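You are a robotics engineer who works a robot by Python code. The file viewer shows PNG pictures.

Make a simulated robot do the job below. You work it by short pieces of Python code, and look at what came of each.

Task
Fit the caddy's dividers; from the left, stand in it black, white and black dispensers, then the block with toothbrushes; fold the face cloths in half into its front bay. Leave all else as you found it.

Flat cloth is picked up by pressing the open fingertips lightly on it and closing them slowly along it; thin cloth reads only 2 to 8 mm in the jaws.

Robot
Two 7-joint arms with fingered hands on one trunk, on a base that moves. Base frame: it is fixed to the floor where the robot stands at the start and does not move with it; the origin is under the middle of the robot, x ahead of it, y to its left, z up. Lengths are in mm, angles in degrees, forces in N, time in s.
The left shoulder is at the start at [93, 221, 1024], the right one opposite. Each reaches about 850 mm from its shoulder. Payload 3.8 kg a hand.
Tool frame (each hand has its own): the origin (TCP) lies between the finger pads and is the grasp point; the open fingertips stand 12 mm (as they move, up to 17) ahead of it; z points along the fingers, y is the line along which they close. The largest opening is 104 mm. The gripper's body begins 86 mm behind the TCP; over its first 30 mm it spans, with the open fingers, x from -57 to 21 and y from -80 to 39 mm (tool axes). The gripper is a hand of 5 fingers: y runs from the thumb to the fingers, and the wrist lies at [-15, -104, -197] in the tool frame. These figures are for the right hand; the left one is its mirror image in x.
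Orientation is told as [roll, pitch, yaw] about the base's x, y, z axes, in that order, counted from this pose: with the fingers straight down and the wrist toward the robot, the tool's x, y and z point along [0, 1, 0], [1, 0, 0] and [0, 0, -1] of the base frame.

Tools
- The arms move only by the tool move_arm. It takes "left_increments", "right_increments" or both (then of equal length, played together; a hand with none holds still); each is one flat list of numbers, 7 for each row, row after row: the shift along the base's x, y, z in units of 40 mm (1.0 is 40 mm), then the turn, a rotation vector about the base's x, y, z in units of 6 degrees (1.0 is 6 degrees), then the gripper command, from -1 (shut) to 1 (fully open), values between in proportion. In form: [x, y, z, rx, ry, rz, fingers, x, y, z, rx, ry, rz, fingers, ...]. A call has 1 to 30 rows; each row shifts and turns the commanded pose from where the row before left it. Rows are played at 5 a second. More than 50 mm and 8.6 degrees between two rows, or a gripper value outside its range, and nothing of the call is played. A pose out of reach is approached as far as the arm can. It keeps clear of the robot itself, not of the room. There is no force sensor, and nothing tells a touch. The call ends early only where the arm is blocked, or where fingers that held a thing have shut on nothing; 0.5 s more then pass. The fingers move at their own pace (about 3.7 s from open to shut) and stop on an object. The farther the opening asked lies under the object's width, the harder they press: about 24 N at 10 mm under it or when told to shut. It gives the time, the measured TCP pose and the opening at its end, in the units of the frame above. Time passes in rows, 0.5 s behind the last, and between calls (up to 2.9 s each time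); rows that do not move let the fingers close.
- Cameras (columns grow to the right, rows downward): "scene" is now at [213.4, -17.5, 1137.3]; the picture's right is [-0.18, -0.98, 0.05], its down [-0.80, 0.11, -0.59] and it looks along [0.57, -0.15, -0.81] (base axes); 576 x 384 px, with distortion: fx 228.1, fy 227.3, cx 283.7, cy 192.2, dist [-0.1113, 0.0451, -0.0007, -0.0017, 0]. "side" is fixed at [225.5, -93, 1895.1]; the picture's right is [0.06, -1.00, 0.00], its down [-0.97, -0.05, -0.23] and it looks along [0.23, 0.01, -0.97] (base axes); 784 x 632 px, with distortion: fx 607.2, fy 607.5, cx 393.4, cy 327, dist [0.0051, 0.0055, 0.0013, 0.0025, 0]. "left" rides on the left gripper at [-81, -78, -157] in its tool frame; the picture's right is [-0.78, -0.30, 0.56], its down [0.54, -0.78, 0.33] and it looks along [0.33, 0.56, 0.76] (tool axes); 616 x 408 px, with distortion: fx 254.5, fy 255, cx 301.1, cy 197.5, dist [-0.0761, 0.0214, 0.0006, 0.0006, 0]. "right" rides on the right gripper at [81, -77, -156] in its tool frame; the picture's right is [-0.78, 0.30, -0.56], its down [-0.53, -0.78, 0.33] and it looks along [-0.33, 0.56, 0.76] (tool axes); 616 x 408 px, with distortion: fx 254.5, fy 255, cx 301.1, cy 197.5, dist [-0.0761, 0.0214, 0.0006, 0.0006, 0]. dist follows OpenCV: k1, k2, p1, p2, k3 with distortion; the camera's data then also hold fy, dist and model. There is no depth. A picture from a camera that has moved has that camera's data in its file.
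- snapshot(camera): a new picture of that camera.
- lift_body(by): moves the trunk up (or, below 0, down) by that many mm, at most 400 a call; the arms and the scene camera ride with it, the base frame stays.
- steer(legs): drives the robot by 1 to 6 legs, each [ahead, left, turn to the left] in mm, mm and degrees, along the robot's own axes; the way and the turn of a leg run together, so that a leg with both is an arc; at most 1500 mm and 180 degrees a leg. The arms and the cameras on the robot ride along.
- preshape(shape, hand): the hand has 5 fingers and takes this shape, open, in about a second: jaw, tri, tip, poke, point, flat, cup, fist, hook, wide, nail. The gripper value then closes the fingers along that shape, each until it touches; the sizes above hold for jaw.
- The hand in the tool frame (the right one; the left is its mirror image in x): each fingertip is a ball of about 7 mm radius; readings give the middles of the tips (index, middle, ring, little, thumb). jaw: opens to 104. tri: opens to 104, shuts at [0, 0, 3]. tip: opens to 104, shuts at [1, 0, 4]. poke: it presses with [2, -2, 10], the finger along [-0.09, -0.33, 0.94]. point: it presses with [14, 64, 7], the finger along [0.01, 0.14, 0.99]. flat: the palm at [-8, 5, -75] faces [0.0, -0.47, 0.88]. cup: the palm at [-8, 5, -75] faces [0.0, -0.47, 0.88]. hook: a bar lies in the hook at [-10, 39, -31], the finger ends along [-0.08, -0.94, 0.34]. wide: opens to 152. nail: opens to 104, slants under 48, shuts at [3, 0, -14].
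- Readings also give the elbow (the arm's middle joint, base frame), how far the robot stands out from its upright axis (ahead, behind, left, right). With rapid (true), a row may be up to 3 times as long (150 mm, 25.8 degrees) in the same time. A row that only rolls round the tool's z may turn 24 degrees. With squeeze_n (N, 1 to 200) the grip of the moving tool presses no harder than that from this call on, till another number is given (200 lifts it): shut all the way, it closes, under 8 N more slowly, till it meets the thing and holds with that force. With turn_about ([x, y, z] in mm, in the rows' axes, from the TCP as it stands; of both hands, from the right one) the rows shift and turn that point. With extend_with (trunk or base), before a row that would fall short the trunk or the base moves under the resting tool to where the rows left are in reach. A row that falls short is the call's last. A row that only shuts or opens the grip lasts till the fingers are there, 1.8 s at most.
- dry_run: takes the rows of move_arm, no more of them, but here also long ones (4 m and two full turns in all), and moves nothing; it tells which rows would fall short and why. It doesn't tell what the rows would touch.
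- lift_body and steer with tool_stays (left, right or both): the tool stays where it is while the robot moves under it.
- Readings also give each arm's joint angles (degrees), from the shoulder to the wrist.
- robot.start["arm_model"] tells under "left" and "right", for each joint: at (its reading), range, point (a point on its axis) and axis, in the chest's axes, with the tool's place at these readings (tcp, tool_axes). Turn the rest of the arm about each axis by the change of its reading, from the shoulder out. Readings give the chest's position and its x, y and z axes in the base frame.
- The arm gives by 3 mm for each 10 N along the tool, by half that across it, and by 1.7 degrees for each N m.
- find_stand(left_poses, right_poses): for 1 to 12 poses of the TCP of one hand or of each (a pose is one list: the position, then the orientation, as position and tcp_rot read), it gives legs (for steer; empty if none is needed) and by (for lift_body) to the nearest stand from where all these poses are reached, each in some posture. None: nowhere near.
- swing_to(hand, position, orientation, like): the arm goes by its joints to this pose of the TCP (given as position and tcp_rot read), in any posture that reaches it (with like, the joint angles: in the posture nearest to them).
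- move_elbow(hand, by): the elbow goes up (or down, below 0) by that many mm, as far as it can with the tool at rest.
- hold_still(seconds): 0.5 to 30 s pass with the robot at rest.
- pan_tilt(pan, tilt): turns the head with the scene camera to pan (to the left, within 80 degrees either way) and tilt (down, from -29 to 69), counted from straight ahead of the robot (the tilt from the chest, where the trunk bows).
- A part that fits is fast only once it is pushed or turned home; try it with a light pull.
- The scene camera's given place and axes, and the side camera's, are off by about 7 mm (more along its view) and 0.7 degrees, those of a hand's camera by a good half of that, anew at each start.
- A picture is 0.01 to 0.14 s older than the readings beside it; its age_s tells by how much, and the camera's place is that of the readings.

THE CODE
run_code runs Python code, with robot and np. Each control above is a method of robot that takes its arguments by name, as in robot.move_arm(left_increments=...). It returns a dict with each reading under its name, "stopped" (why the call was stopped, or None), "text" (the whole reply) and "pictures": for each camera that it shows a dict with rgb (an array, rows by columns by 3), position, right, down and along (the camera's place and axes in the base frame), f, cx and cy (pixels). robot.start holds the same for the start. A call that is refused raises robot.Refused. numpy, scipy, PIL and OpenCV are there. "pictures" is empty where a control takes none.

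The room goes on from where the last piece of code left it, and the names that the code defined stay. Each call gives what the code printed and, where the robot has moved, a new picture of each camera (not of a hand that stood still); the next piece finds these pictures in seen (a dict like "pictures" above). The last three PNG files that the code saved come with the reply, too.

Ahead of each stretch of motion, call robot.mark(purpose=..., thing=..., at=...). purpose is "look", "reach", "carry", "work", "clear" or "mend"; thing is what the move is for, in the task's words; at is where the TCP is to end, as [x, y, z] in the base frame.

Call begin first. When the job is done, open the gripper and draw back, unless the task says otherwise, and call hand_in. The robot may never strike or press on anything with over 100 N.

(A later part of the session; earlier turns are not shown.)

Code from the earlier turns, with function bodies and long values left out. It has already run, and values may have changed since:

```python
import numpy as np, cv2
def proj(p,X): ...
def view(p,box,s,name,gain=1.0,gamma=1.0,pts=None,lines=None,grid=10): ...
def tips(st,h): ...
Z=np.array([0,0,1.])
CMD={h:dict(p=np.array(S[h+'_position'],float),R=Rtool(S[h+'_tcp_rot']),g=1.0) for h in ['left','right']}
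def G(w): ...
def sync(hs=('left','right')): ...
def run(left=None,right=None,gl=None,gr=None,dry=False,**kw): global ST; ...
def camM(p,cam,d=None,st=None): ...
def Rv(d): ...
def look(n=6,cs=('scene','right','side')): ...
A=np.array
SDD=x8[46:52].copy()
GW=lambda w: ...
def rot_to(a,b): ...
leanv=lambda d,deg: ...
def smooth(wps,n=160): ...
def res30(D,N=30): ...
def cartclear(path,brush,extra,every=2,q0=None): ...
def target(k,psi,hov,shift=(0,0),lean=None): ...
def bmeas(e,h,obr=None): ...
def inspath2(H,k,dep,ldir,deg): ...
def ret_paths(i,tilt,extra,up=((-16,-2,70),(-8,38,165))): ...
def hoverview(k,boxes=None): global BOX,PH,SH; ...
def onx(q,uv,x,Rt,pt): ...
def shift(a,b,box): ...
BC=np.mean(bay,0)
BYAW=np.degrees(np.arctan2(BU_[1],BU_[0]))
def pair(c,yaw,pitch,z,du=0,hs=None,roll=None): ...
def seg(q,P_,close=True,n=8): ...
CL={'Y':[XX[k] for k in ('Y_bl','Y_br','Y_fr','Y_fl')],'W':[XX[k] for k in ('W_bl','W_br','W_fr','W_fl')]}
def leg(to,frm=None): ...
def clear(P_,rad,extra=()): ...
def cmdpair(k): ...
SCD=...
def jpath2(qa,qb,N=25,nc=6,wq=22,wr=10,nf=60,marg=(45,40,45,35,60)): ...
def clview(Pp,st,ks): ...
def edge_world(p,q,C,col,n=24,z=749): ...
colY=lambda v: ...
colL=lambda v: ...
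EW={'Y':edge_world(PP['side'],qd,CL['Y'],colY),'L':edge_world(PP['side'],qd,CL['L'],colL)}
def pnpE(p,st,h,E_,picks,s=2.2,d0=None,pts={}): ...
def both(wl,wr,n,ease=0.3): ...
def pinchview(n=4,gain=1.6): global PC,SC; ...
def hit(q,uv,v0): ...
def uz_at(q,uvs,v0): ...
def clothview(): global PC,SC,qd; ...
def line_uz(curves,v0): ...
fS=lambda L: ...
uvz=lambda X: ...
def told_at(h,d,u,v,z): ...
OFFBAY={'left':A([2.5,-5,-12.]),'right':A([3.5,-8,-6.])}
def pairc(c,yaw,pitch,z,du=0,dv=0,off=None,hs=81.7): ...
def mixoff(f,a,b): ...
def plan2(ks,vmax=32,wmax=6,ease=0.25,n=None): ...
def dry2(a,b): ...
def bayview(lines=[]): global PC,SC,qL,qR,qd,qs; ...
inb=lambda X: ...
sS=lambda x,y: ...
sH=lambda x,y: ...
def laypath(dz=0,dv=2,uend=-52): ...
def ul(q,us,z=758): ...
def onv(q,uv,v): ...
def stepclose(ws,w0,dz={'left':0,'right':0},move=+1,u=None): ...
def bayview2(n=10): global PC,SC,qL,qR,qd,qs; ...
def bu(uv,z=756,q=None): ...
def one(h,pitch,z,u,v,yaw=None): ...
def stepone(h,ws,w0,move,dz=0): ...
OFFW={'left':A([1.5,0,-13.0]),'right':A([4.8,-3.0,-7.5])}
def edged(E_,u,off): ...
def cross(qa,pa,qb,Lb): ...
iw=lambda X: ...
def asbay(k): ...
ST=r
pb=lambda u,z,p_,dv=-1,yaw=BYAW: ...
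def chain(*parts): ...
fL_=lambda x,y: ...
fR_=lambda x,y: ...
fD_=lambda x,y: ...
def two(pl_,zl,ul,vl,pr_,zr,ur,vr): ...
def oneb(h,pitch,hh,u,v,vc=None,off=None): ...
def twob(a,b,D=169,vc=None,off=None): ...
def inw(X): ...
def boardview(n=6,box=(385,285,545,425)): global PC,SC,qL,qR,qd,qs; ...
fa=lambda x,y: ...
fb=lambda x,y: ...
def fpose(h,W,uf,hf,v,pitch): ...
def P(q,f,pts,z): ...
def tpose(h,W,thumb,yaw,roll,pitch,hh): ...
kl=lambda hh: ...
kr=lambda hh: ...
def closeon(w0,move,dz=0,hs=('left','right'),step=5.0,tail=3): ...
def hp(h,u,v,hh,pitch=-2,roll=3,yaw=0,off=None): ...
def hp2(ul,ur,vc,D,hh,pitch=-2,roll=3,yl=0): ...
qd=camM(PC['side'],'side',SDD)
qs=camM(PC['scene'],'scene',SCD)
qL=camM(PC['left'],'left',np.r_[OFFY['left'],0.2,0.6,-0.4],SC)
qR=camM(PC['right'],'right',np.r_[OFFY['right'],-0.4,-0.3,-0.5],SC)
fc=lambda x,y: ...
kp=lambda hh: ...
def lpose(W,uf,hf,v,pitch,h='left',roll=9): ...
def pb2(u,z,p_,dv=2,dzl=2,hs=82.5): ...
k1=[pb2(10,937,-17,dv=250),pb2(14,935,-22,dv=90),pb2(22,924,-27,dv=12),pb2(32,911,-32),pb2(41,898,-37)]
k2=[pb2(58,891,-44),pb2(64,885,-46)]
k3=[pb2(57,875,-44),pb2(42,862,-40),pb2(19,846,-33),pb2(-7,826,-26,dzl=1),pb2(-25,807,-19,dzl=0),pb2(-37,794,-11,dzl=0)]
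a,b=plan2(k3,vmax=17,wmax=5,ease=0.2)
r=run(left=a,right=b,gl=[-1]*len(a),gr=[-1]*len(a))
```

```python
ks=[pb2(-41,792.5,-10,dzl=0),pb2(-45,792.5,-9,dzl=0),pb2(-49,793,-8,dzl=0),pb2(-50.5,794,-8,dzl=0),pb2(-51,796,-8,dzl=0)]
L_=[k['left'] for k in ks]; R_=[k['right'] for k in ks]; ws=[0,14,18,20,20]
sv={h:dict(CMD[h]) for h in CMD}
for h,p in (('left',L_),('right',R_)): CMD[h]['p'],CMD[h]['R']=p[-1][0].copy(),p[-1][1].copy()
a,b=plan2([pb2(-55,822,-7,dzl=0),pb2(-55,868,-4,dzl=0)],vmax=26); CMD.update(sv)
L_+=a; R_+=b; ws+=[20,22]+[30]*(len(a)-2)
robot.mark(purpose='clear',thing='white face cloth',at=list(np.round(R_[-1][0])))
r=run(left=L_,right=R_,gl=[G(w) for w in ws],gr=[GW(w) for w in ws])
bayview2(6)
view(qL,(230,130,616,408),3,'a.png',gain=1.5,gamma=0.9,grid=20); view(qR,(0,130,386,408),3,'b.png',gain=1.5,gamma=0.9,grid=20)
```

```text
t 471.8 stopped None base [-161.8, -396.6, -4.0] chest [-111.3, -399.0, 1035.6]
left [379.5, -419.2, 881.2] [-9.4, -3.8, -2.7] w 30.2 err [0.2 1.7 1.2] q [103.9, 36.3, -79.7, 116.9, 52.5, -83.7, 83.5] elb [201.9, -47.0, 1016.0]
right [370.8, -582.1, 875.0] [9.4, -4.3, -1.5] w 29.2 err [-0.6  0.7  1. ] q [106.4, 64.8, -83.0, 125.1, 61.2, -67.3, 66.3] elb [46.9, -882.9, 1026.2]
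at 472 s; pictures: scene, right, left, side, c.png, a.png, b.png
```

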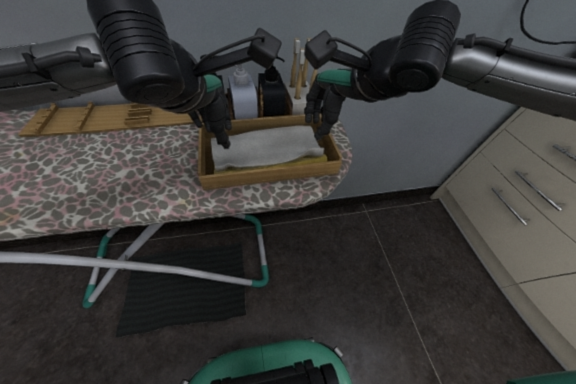

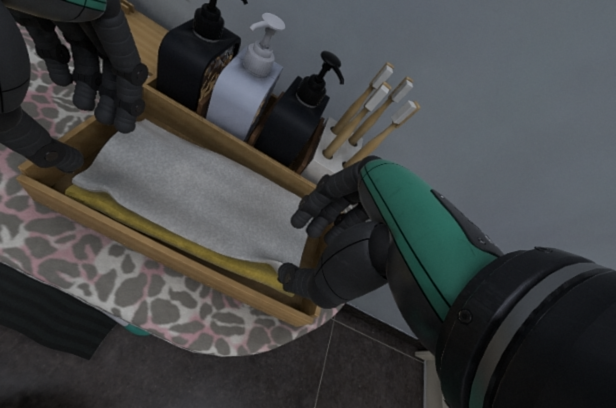

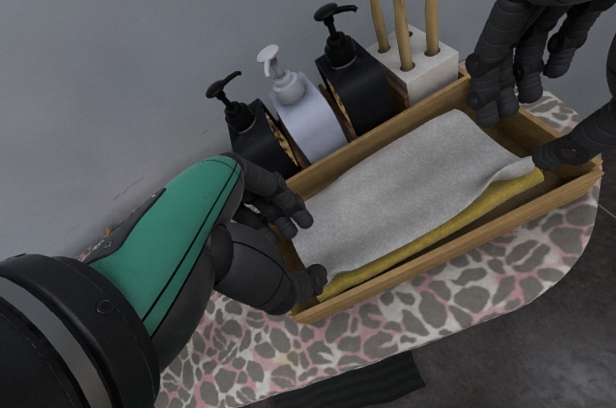

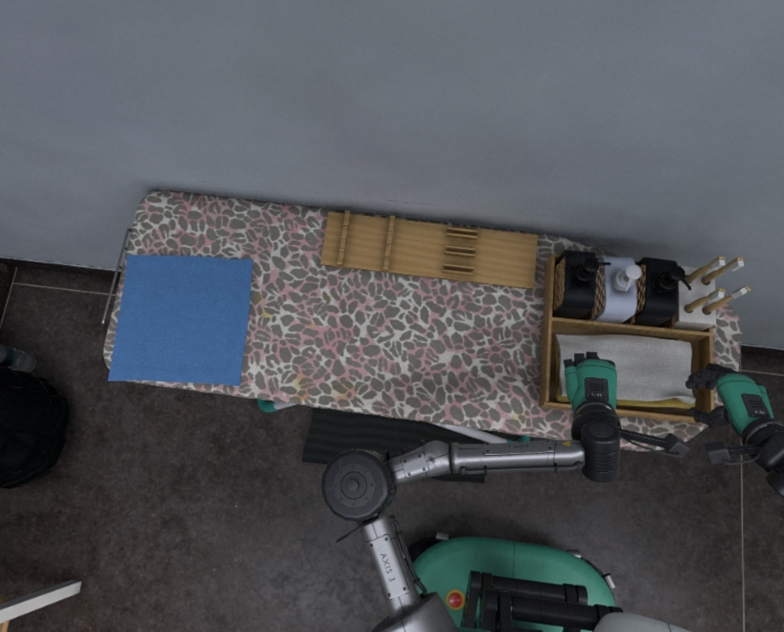

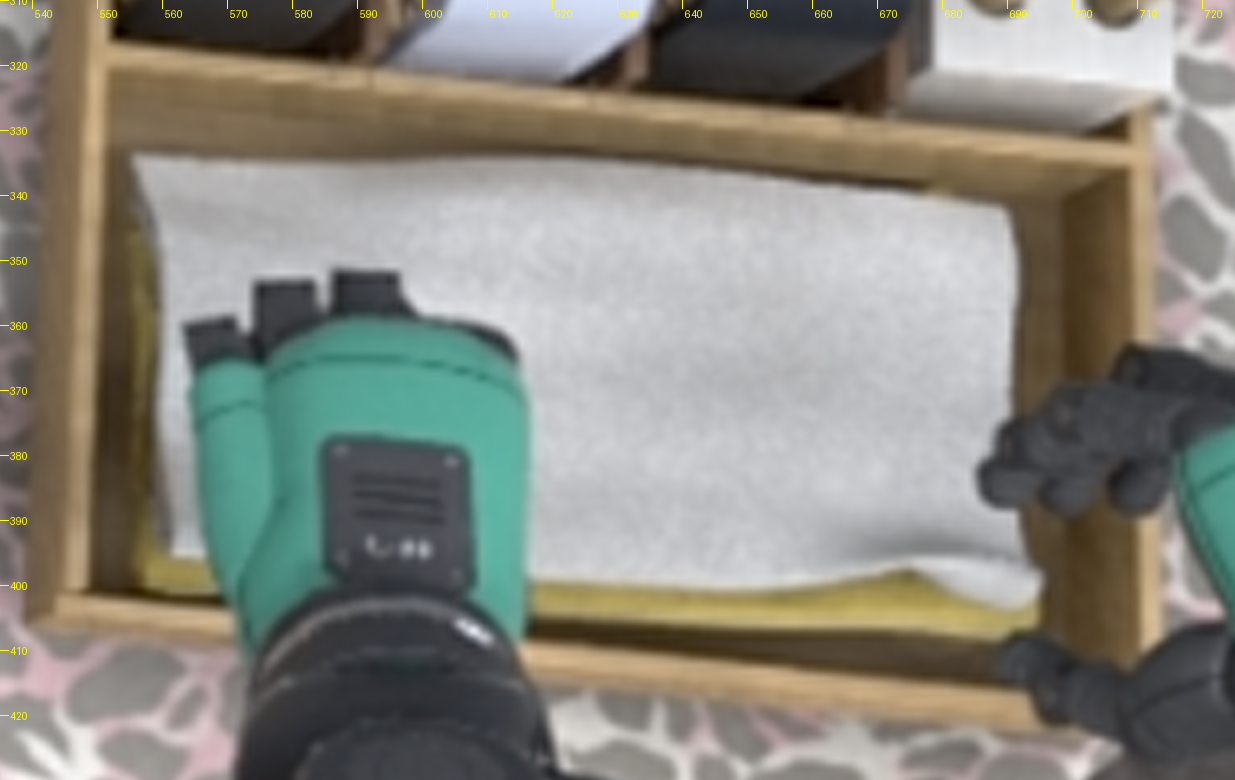

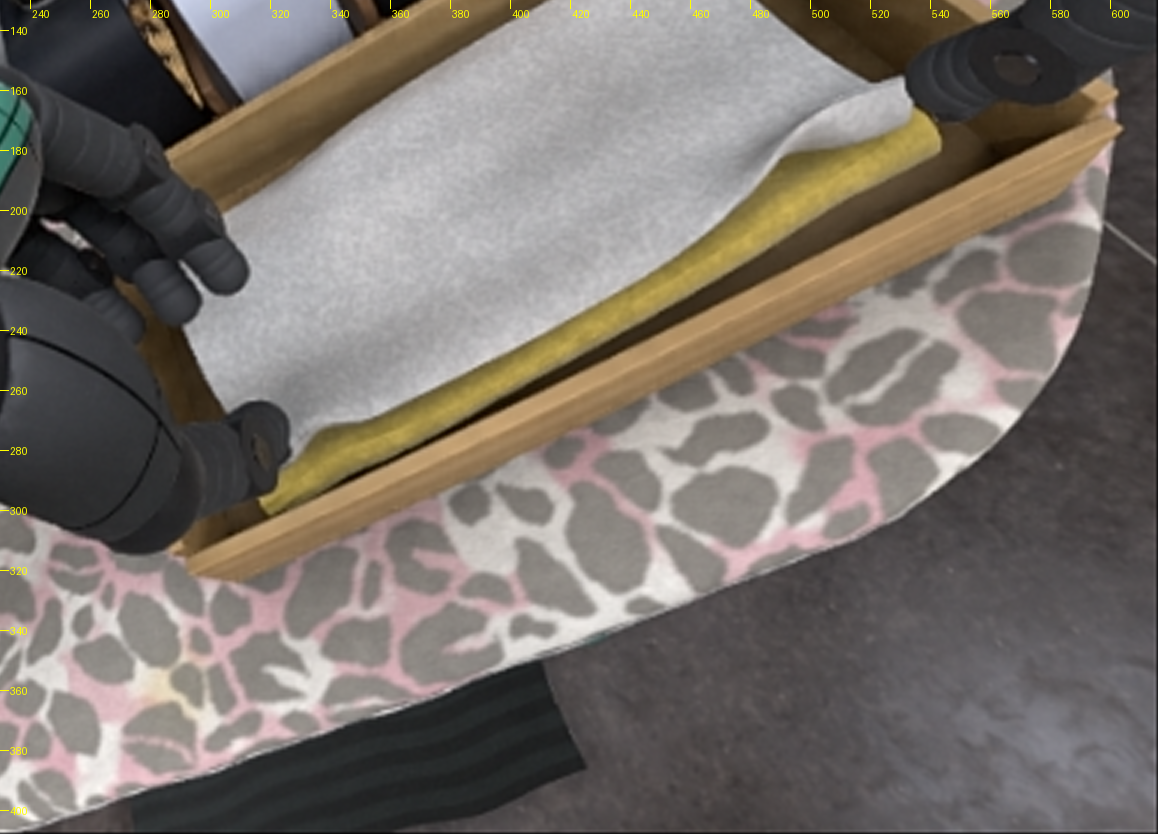

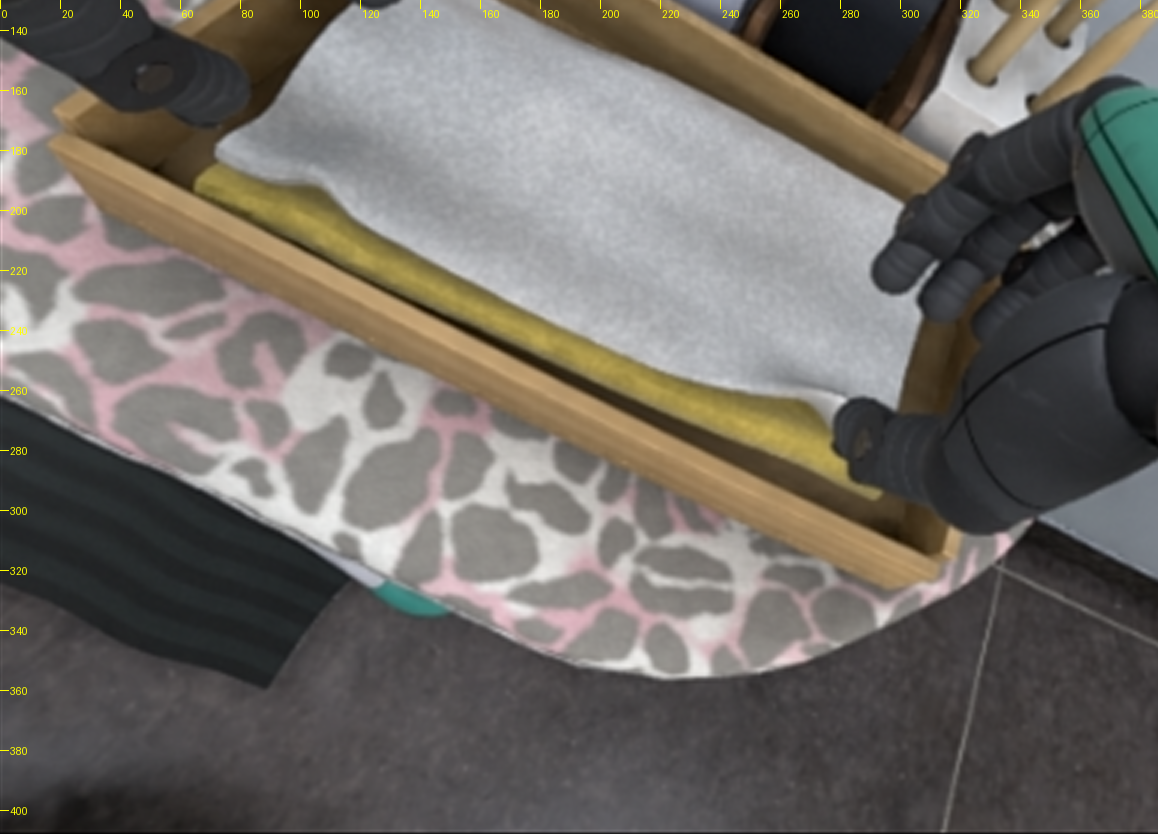

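```python
BLST=(-137,172,-2.5)
lg=leg(BLST); print(lg)
robot.mark(purpose='reach',thing='blue face cloth',at=[490,333,790])
r=robot.steer(legs=[lg]); ST=r; sync(); print(r['stopped'],r['robot x, y, heading'],r['left_position'],r['right_position'],r['time_s'])
PC=look(8,('left','right','scene','side')); SC=ST; qd=camM(PC['side'],'side',SDD); qs=camM(PC['scene'],'scene',SCD)
view(qd,(535,240,760,430),5.5,'c.png',gain=1.5,gamma=0.8,grid=10)
view(qd,(90,235,280,405),6,'a.png',gain=1.5,gamma=0.8,grid=10,lines=[seg(qd,CL['L'])])
print({k:np.round(v[[0,len(v)//4,len(v)//2,3*len(v)//4,-1]],1).tolist() for k,v in EW['L'].items()} if isinstance(EW['L'],dict) else [np.round(A(v)[[0,len(v)//2,-1]],1).tolist() for v in EW['L']])
```

```text
[-7.475619064740556, 569.1077373834779, 1.5000000000000002]
None [-144.4, 177.6, -2.0] [401.3, 170.6, 882.1] [396.8, 7.7, 875.2] 475.0
[[[612.1, 464.4, 749.0], [616.7, 335.7, 749.0], [617.1, 211.3, 749.0]], [[615.9, 210.9, 749.0], [487.6, 207.1, 749.0], [363.5, 207.7, 749.0]], [[363.0, 208.1, 749.0], [363.1, 336.2, 749.0], [358.0, 460.0, 749.0]], [[358.0, 460.8, 749.0], [487.1, 461.3, 749.0], [611.8, 463.2, 749.0]]]
at 475 s; pictures: scene, right, left, side, c.png, a.png
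```

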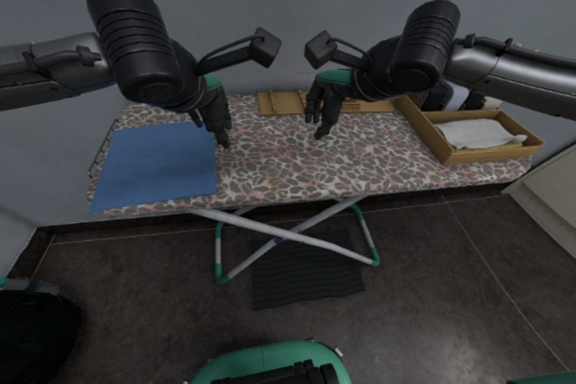

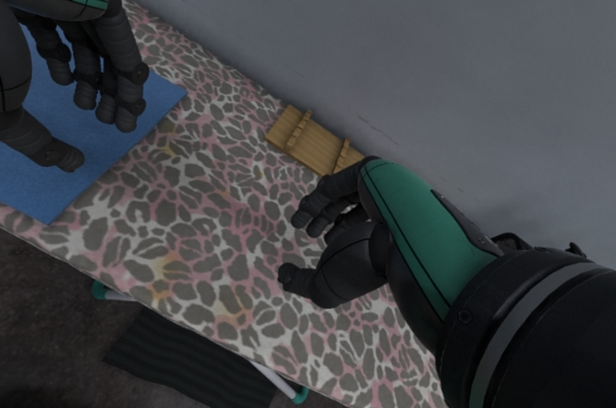

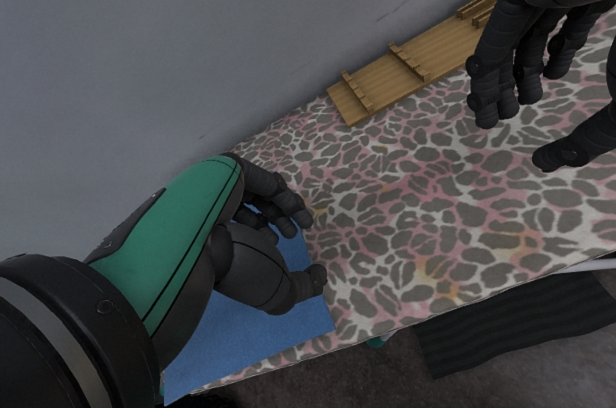

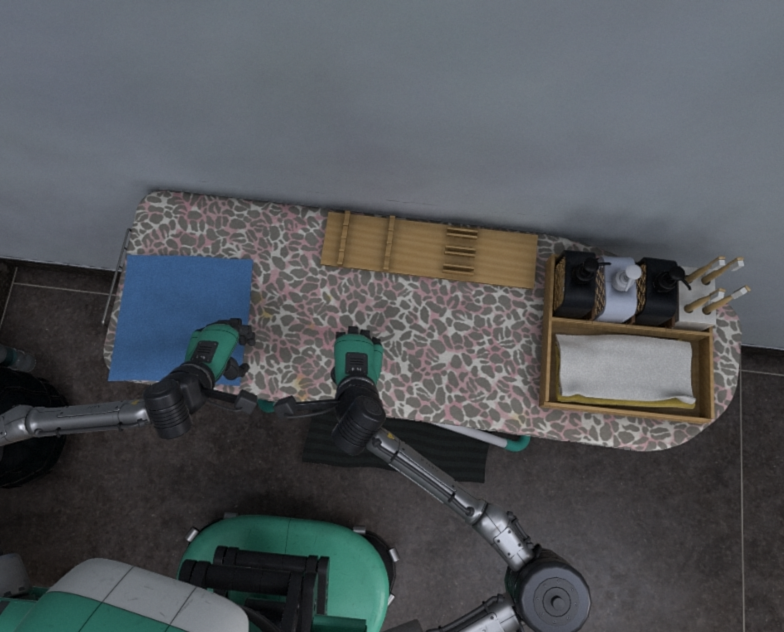

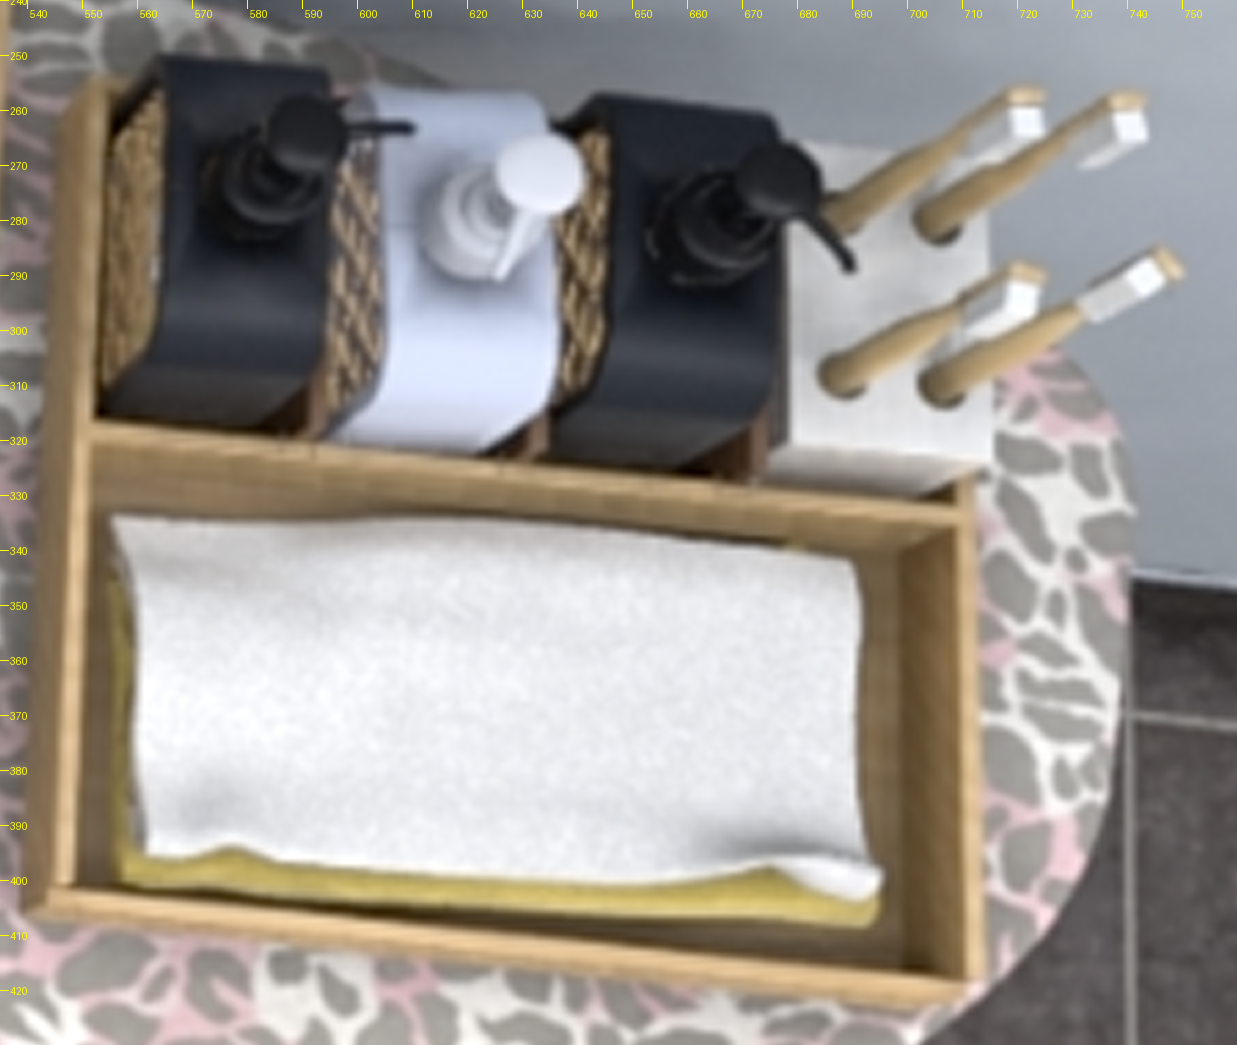

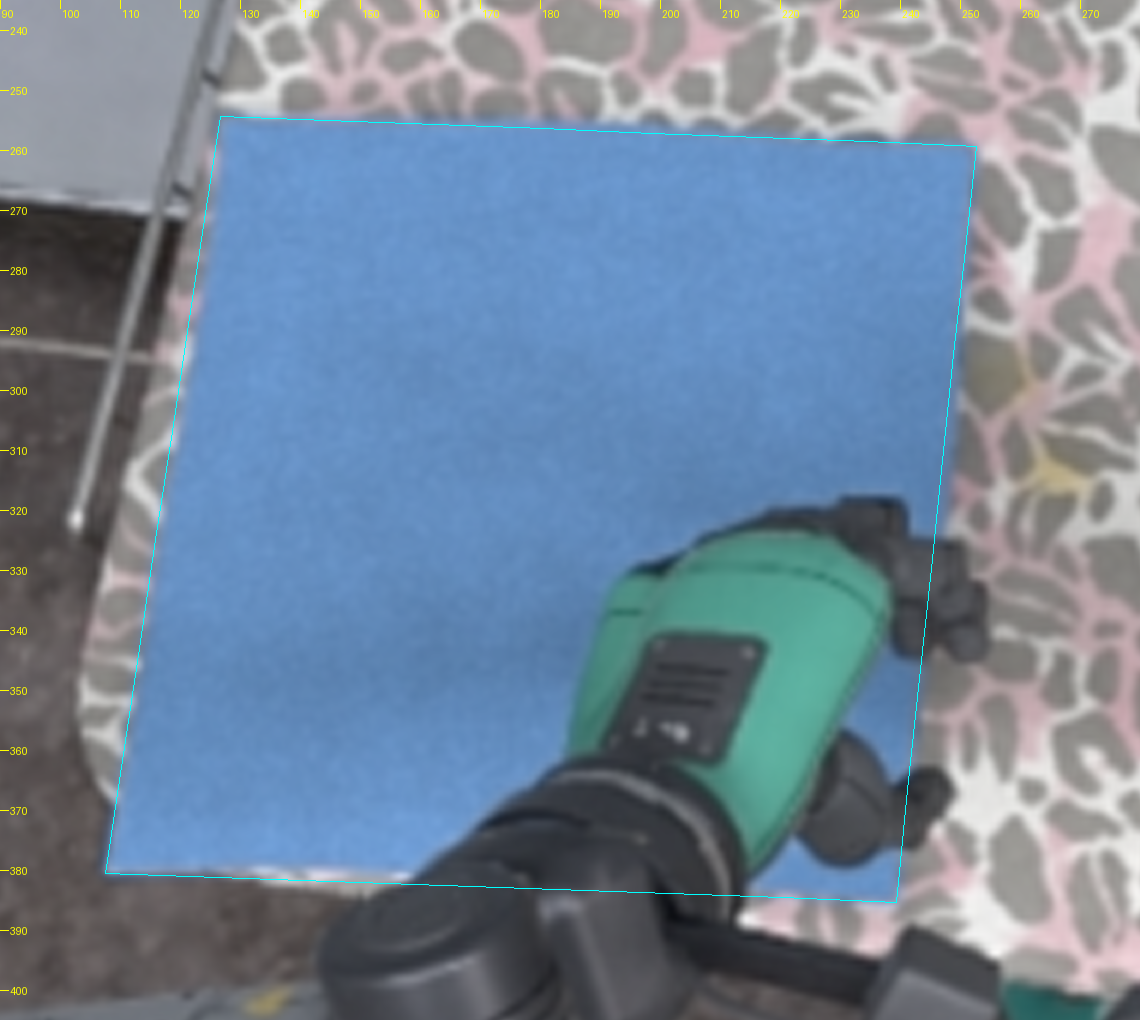

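```python
LC=A([489.0,334.0,749]); LY=1.0; LU=Rv([0,0,LY])@A([1,0,0]); LV=np.cross(Z,LU)
OFFL={h:OFFW[h].copy() for h in OFFW}
def kb(z,du=(3,3),dv=0,pit=(-3,-4.2),hs=82.3):
    return {h:pairc(LC,LY,pit[i],z,du=du[i],dv=dv,off=OFFL,hs=hs)[h] for i,h in enumerate(('left','right'))}
inl=lambda X: np.round([(A(X)-LC)@LU,(A(X)-LC)@LV,X[2]-747],1).tolist()
a,b=plan2([kb(845,du=(-35,-35),dv=-95),kb(787)],vmax=34,ease=0.33); print(len(a))
robot.mark(purpose='reach',thing='blue face cloth',at=list(np.round(b[-1][0])))
r=run(left=a,right=b,gl=[G(46)]*len(a),gr=[GW(46)]*len(a))
PC=look(6,('left','right','scene','side')); SC=ST; qd=camM(PC['side'],'side',SDD); qs=camM(PC['scene'],'scene',SCD)
qL=camM(PC['left'],'left',np.r_[OFFL['left'],0.2,0.6,-0.4],SC); qR=camM(PC['right'],'right',np.r_[OFFL['right'],-0.4,-0.3,-0.5],SC)
OL=[proj(qL,A(e)) for e in EW['L']]; OR=[proj(qR,A(e)) for e in EW['L']]
view(qL,(150,0,616,408),2.6,'a.png',gain=1.7,gamma=0.9,grid=20,lines=OL); view(qR,(0,0,466,408),2.6,'b.png',gain=1.7,gamma=0.9,grid=20,lines=OR)
for h in ('left','right'): print(h,[inl(t) for t in tips(ST,h)+OFFL[h]])
```

```text
13
t 478.0 stopped None base [-144.5, 177.2, -2.0] chest [-89.5, 175.2, 1034.8]
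left [489.9, 415.0, 798.8] [-9.0, -3.0, 1.1] w 46.0 err [ 0.8 -1.3 -1.2] q [93.1, 66.7, -79.4, 105.1, 60.4, -54.7, 51.6] elb [104.0, 646.0, 994.1]
right [488.8, 253.6, 793.6] [9.5, -4.4, 1.8] w 44.5 err [ 0.2 -1.2 -0.9] q [100.4, 13.0, -89.4, 84.3, 46.0, -66.8, 78.9] elb [228.0, -94.0, 989.1]
left [[33.7, 74.5, 38.4], [33.1, 91.1, 34.8], [33.7, 108.2, 36.6], [35.6, 125.3, 45.8], [-27.1, 80.1, 33.9]]
right [[33.4, -76.2, 39.0], [34.0, -93.1, 36.0], [33.5, -110.2, 37.0], [36.0, -126.3, 46.4], [-26.3, -82.5, 33.7]]
at 478 s; pictures: scene, right, left, side, a.png, b.png
```

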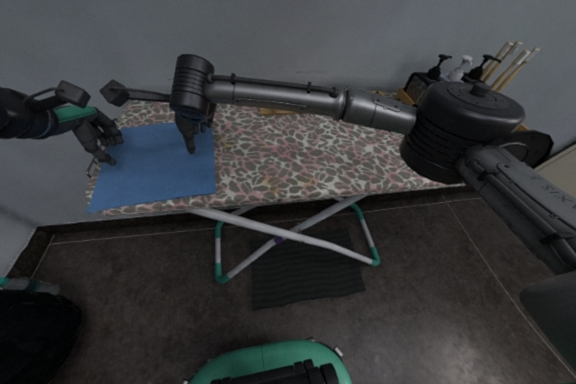

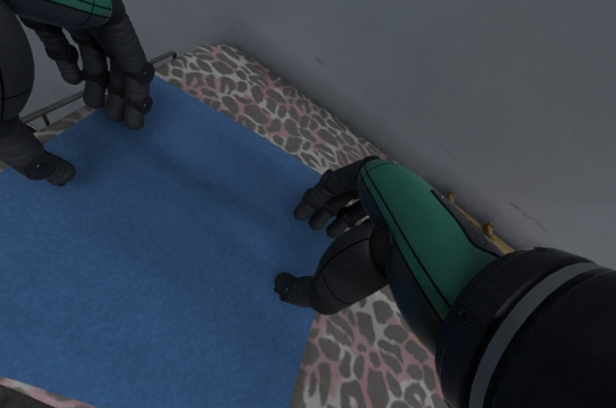

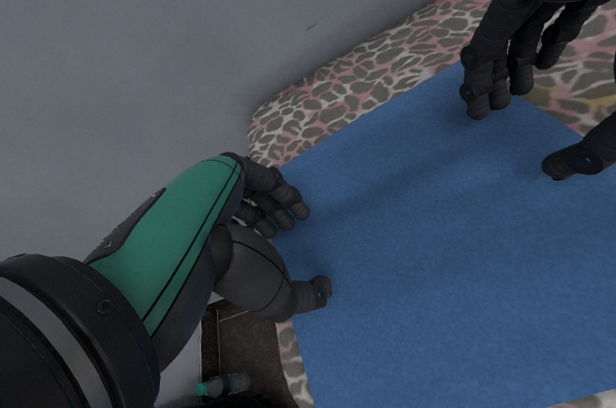

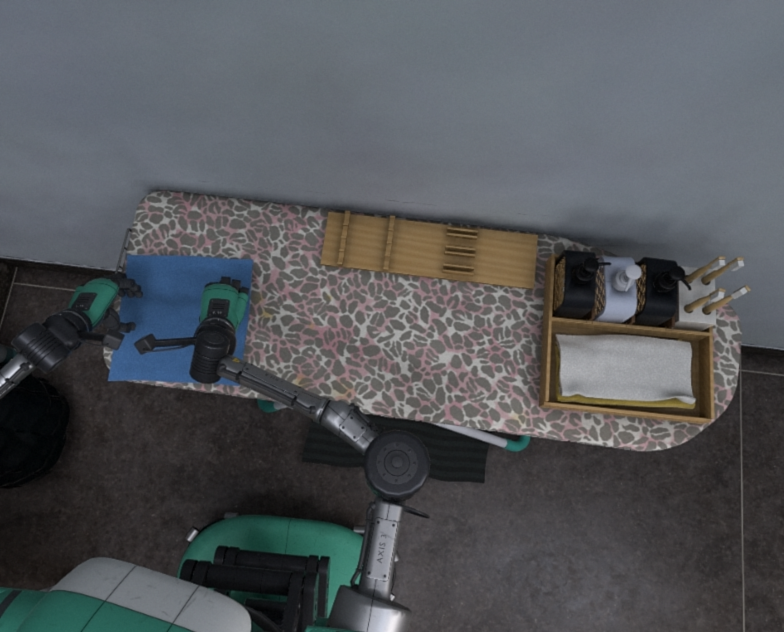

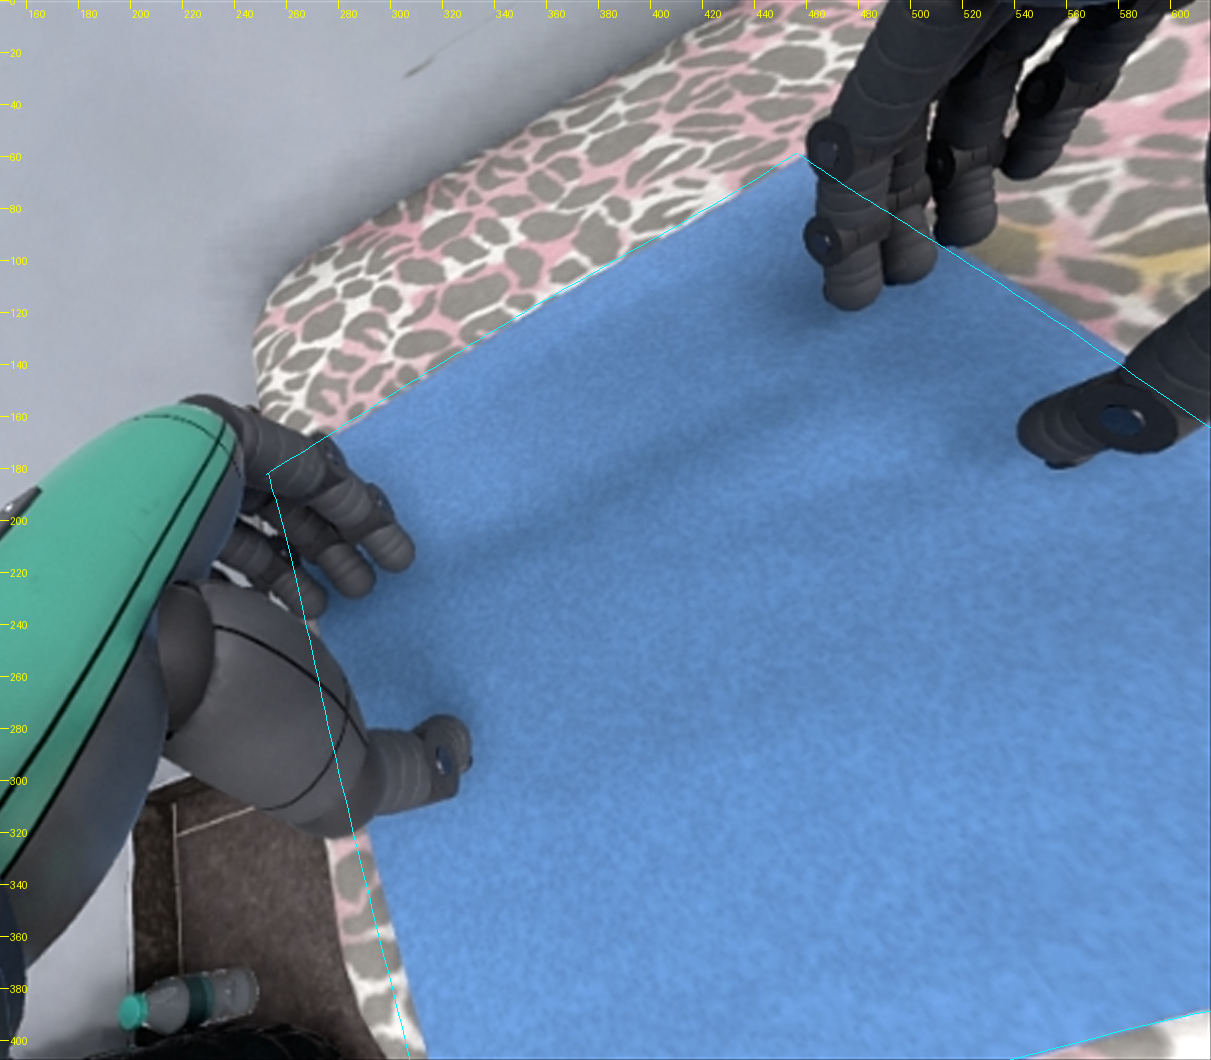

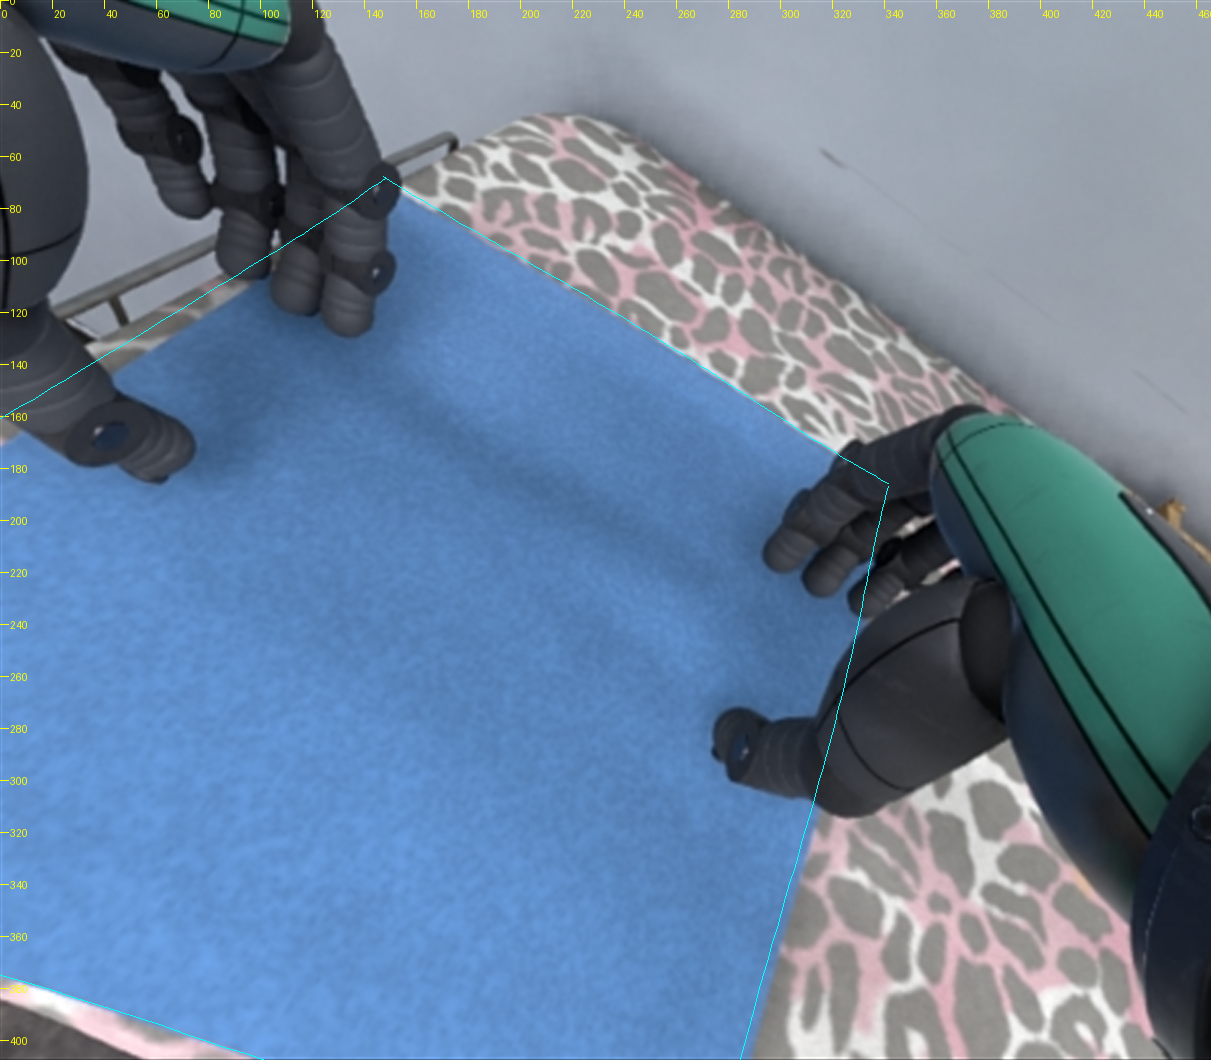

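```python
print(ST['left_fingertips'],ST['right_fingertips'])
kp=lambda z:kb(z,du=(2.5,2.2),dv=-4,pit=(-2.8,-3.0))
a,b=chain(([kp(771)],dict(n=2,ease=0.01)),([kp(761.5)],dict(n=3,ease=0.3)))
robot.mark(purpose='reach',thing='blue face cloth',at=list(np.round(b[-1][0])))
r=run(left=a,right=b,gl=[G(46)]*len(a),gr=[GW(46)]*len(a))
for h in ('left','right'): print(h,[inl(t) for t in tips(ST,h)+OFFL[h]],ST[h+'_fingertips'])
```

```text
[[-6.1, 29.8, 3.0], [10.8, 29.1, 3.9], [27.5, 29.8, -0.5], [42.9, 32.2, -12.2], [-0.3, -31.1, 3.4]] [[6.4, 30.3, 3.5], [-10.8, 30.4, 3.7], [-27.5, 29.7, -0.1], [-41.9, 32.7, -11.9], [0.8, -29.8, 3.3]]
t 479.4 stopped None base [-144.4, 177.2, -2.0] chest [-91.4, 175.0, 1036.4]
left [489.4, 410.7, 776.5] [-8.9, -2.8, 1.1] w 46.4 err [ 0.8 -1.6  2. ] q [90.6, 65.5, -80.3, 104.2, 57.7, -52.7, 53.2] elb [107.0, 642.9, 988.0]
right [487.6, 249.0, 769.5] [9.7, -3.3, 1.8] w 44.7 err [-0.3 -1.8  0.5] q [98.7, 13.2, -91.2, 83.1, 45.6, -64.4, 79.3] elb [226.0, -94.8, 982.2]
left [[33.1, 70.2, 15.9], [32.6, 86.8, 12.4], [33.1, 104.0, 14.2], [35.1, 121.0, 23.5], [-27.7, 75.8, 11.7]] [[-6.1, 29.8, 3.0], [10.8, 29.1, 3.9], [27.5, 29.8, -0.5], [42.9, 32.2, -12.2], [-0.3, -31.1, 3.4]]
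right [[32.2, -80.7, 14.4], [32.7, -97.6, 11.3], [32.2, -114.7, 12.2], [34.8, -130.9, 21.5], [-27.7, -87.1, 10.2]] [[6.4, 30.3, 3.5], [-10.8, 30.4, 3.7], [-27.5, 29.7, -0.1], [-41.9, 32.7, -11.9], [0.8, -29.8, 3.3]]
at 479 s; pictures: scene, right, left, side
```

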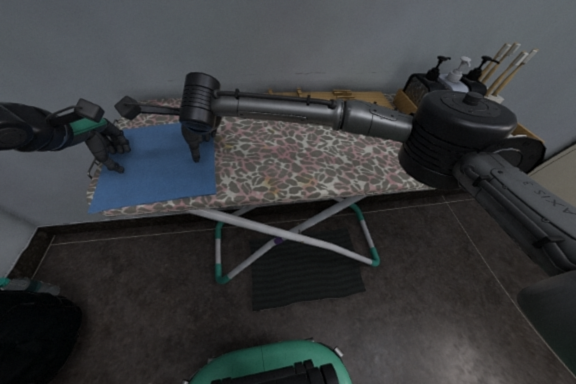

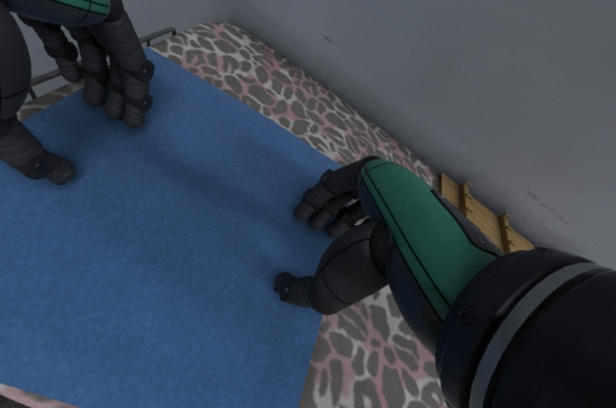

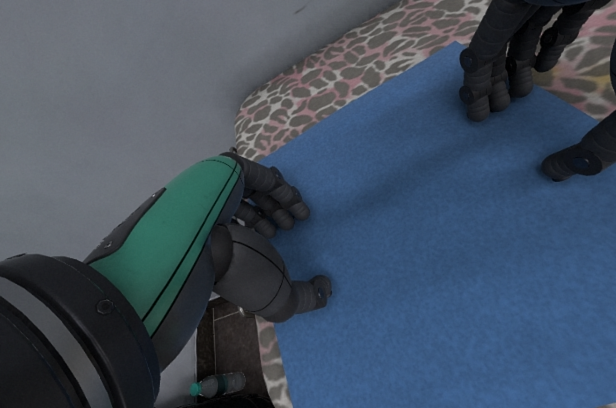

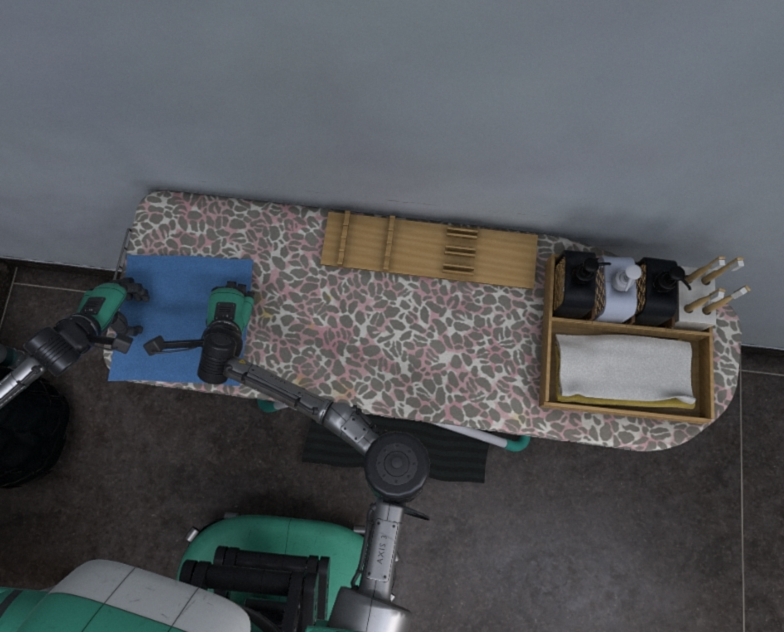

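```python
full=[46,41,36,31,26,21,16,11,6,3,3,3]; cmd=[46,41,36,31,26,21,16,0,0,0,0,0]
L_,R_=[],[]
for w in full:
    p=-min(np.degrees(np.arcsin(3.2/(w+14))),5.3); d=-(46-w)/2
    L_.append(pairc(LC,LY,p,761.7,du=2.5+d,dv=-4,off=OFFL,hs=82.3)['left']); R_.append(pairc(LC,LY,p+0.3,760.3,du=2.2+d,dv=-4,off=OFFL,hs=82.3)['right'])
robot.mark(purpose='reach',thing='blue face cloth',at=list(np.round(R_[-1][0])))
r=run(left=L_,right=R_,gl=[G(w) for w in cmd],gr=[GW(w) for w in cmd])
for h in ('left','right'): print(h,[inl(t) for t in tips(ST,h)+OFFL[h]])
PC=look(4,('left','right','scene','side')); SC=ST; qd=camM(PC['side'],'side',SDD); qs=camM(PC['scene'],'scene',SCD)
qL=camM(PC['left'],'left',np.r_[OFFL['left'],0.2,0.6,-0.4],SC); qR=camM(PC['right'],'right',np.r_[OFFL['right'],-0.4,-0.3,-0.5],SC)
view(qL,(230,20,616,408),2.6,'a.png',gain=2.0,gamma=0.9,grid=20); view(qR,(0,20,386,408),2.6,'b.png',gain=2.0,gamma=0.9,grid=20)
view(qd,(90,235,280,405),6,'c.png',gain=1.5,gamma=0.8,grid=10,lines=[seg(qd,CL['L'])])
```

```text
t 482.3 stopped None base [-144.4, 177.2, -2.0] chest [-91.3, 174.8, 1036.3]
left [467.9, 410.4, 776.7] [-8.9, -5.4, 0.8] w 0.0 err [ 0.8 -1.6  2. ] q [88.6, 70.1, -80.1, 111.1, 52.7, -51.0, 57.7] elb [85.9, 654.8, 990.1]
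right [467.1, 248.2, 770.6] [9.5, -5.7, 1.5] w 6.5 err [ 0.7 -2.2  2.8] q [98.2, 15.4, -91.9, 90.2, 40.8, -67.2, 84.5] elb [224.2, -106.0, 980.2]
left [[-11.9, 69.9, 13.4], [-14.2, 86.5, 11.4], [-15.8, 103.5, 11.3], [-16.6, 119.8, 22.8], [-22.2, 76.9, 13.0]]
right [[-10.3, -83.0, 14.3], [-8.5, -97.8, 12.9], [-10.4, -116.0, 12.3], [-10.5, -131.9, 21.3], [-17.8, -88.1, 16.5]]
at 482 s; pictures: scene, right, left, side, a.png, b.png, c.png
```

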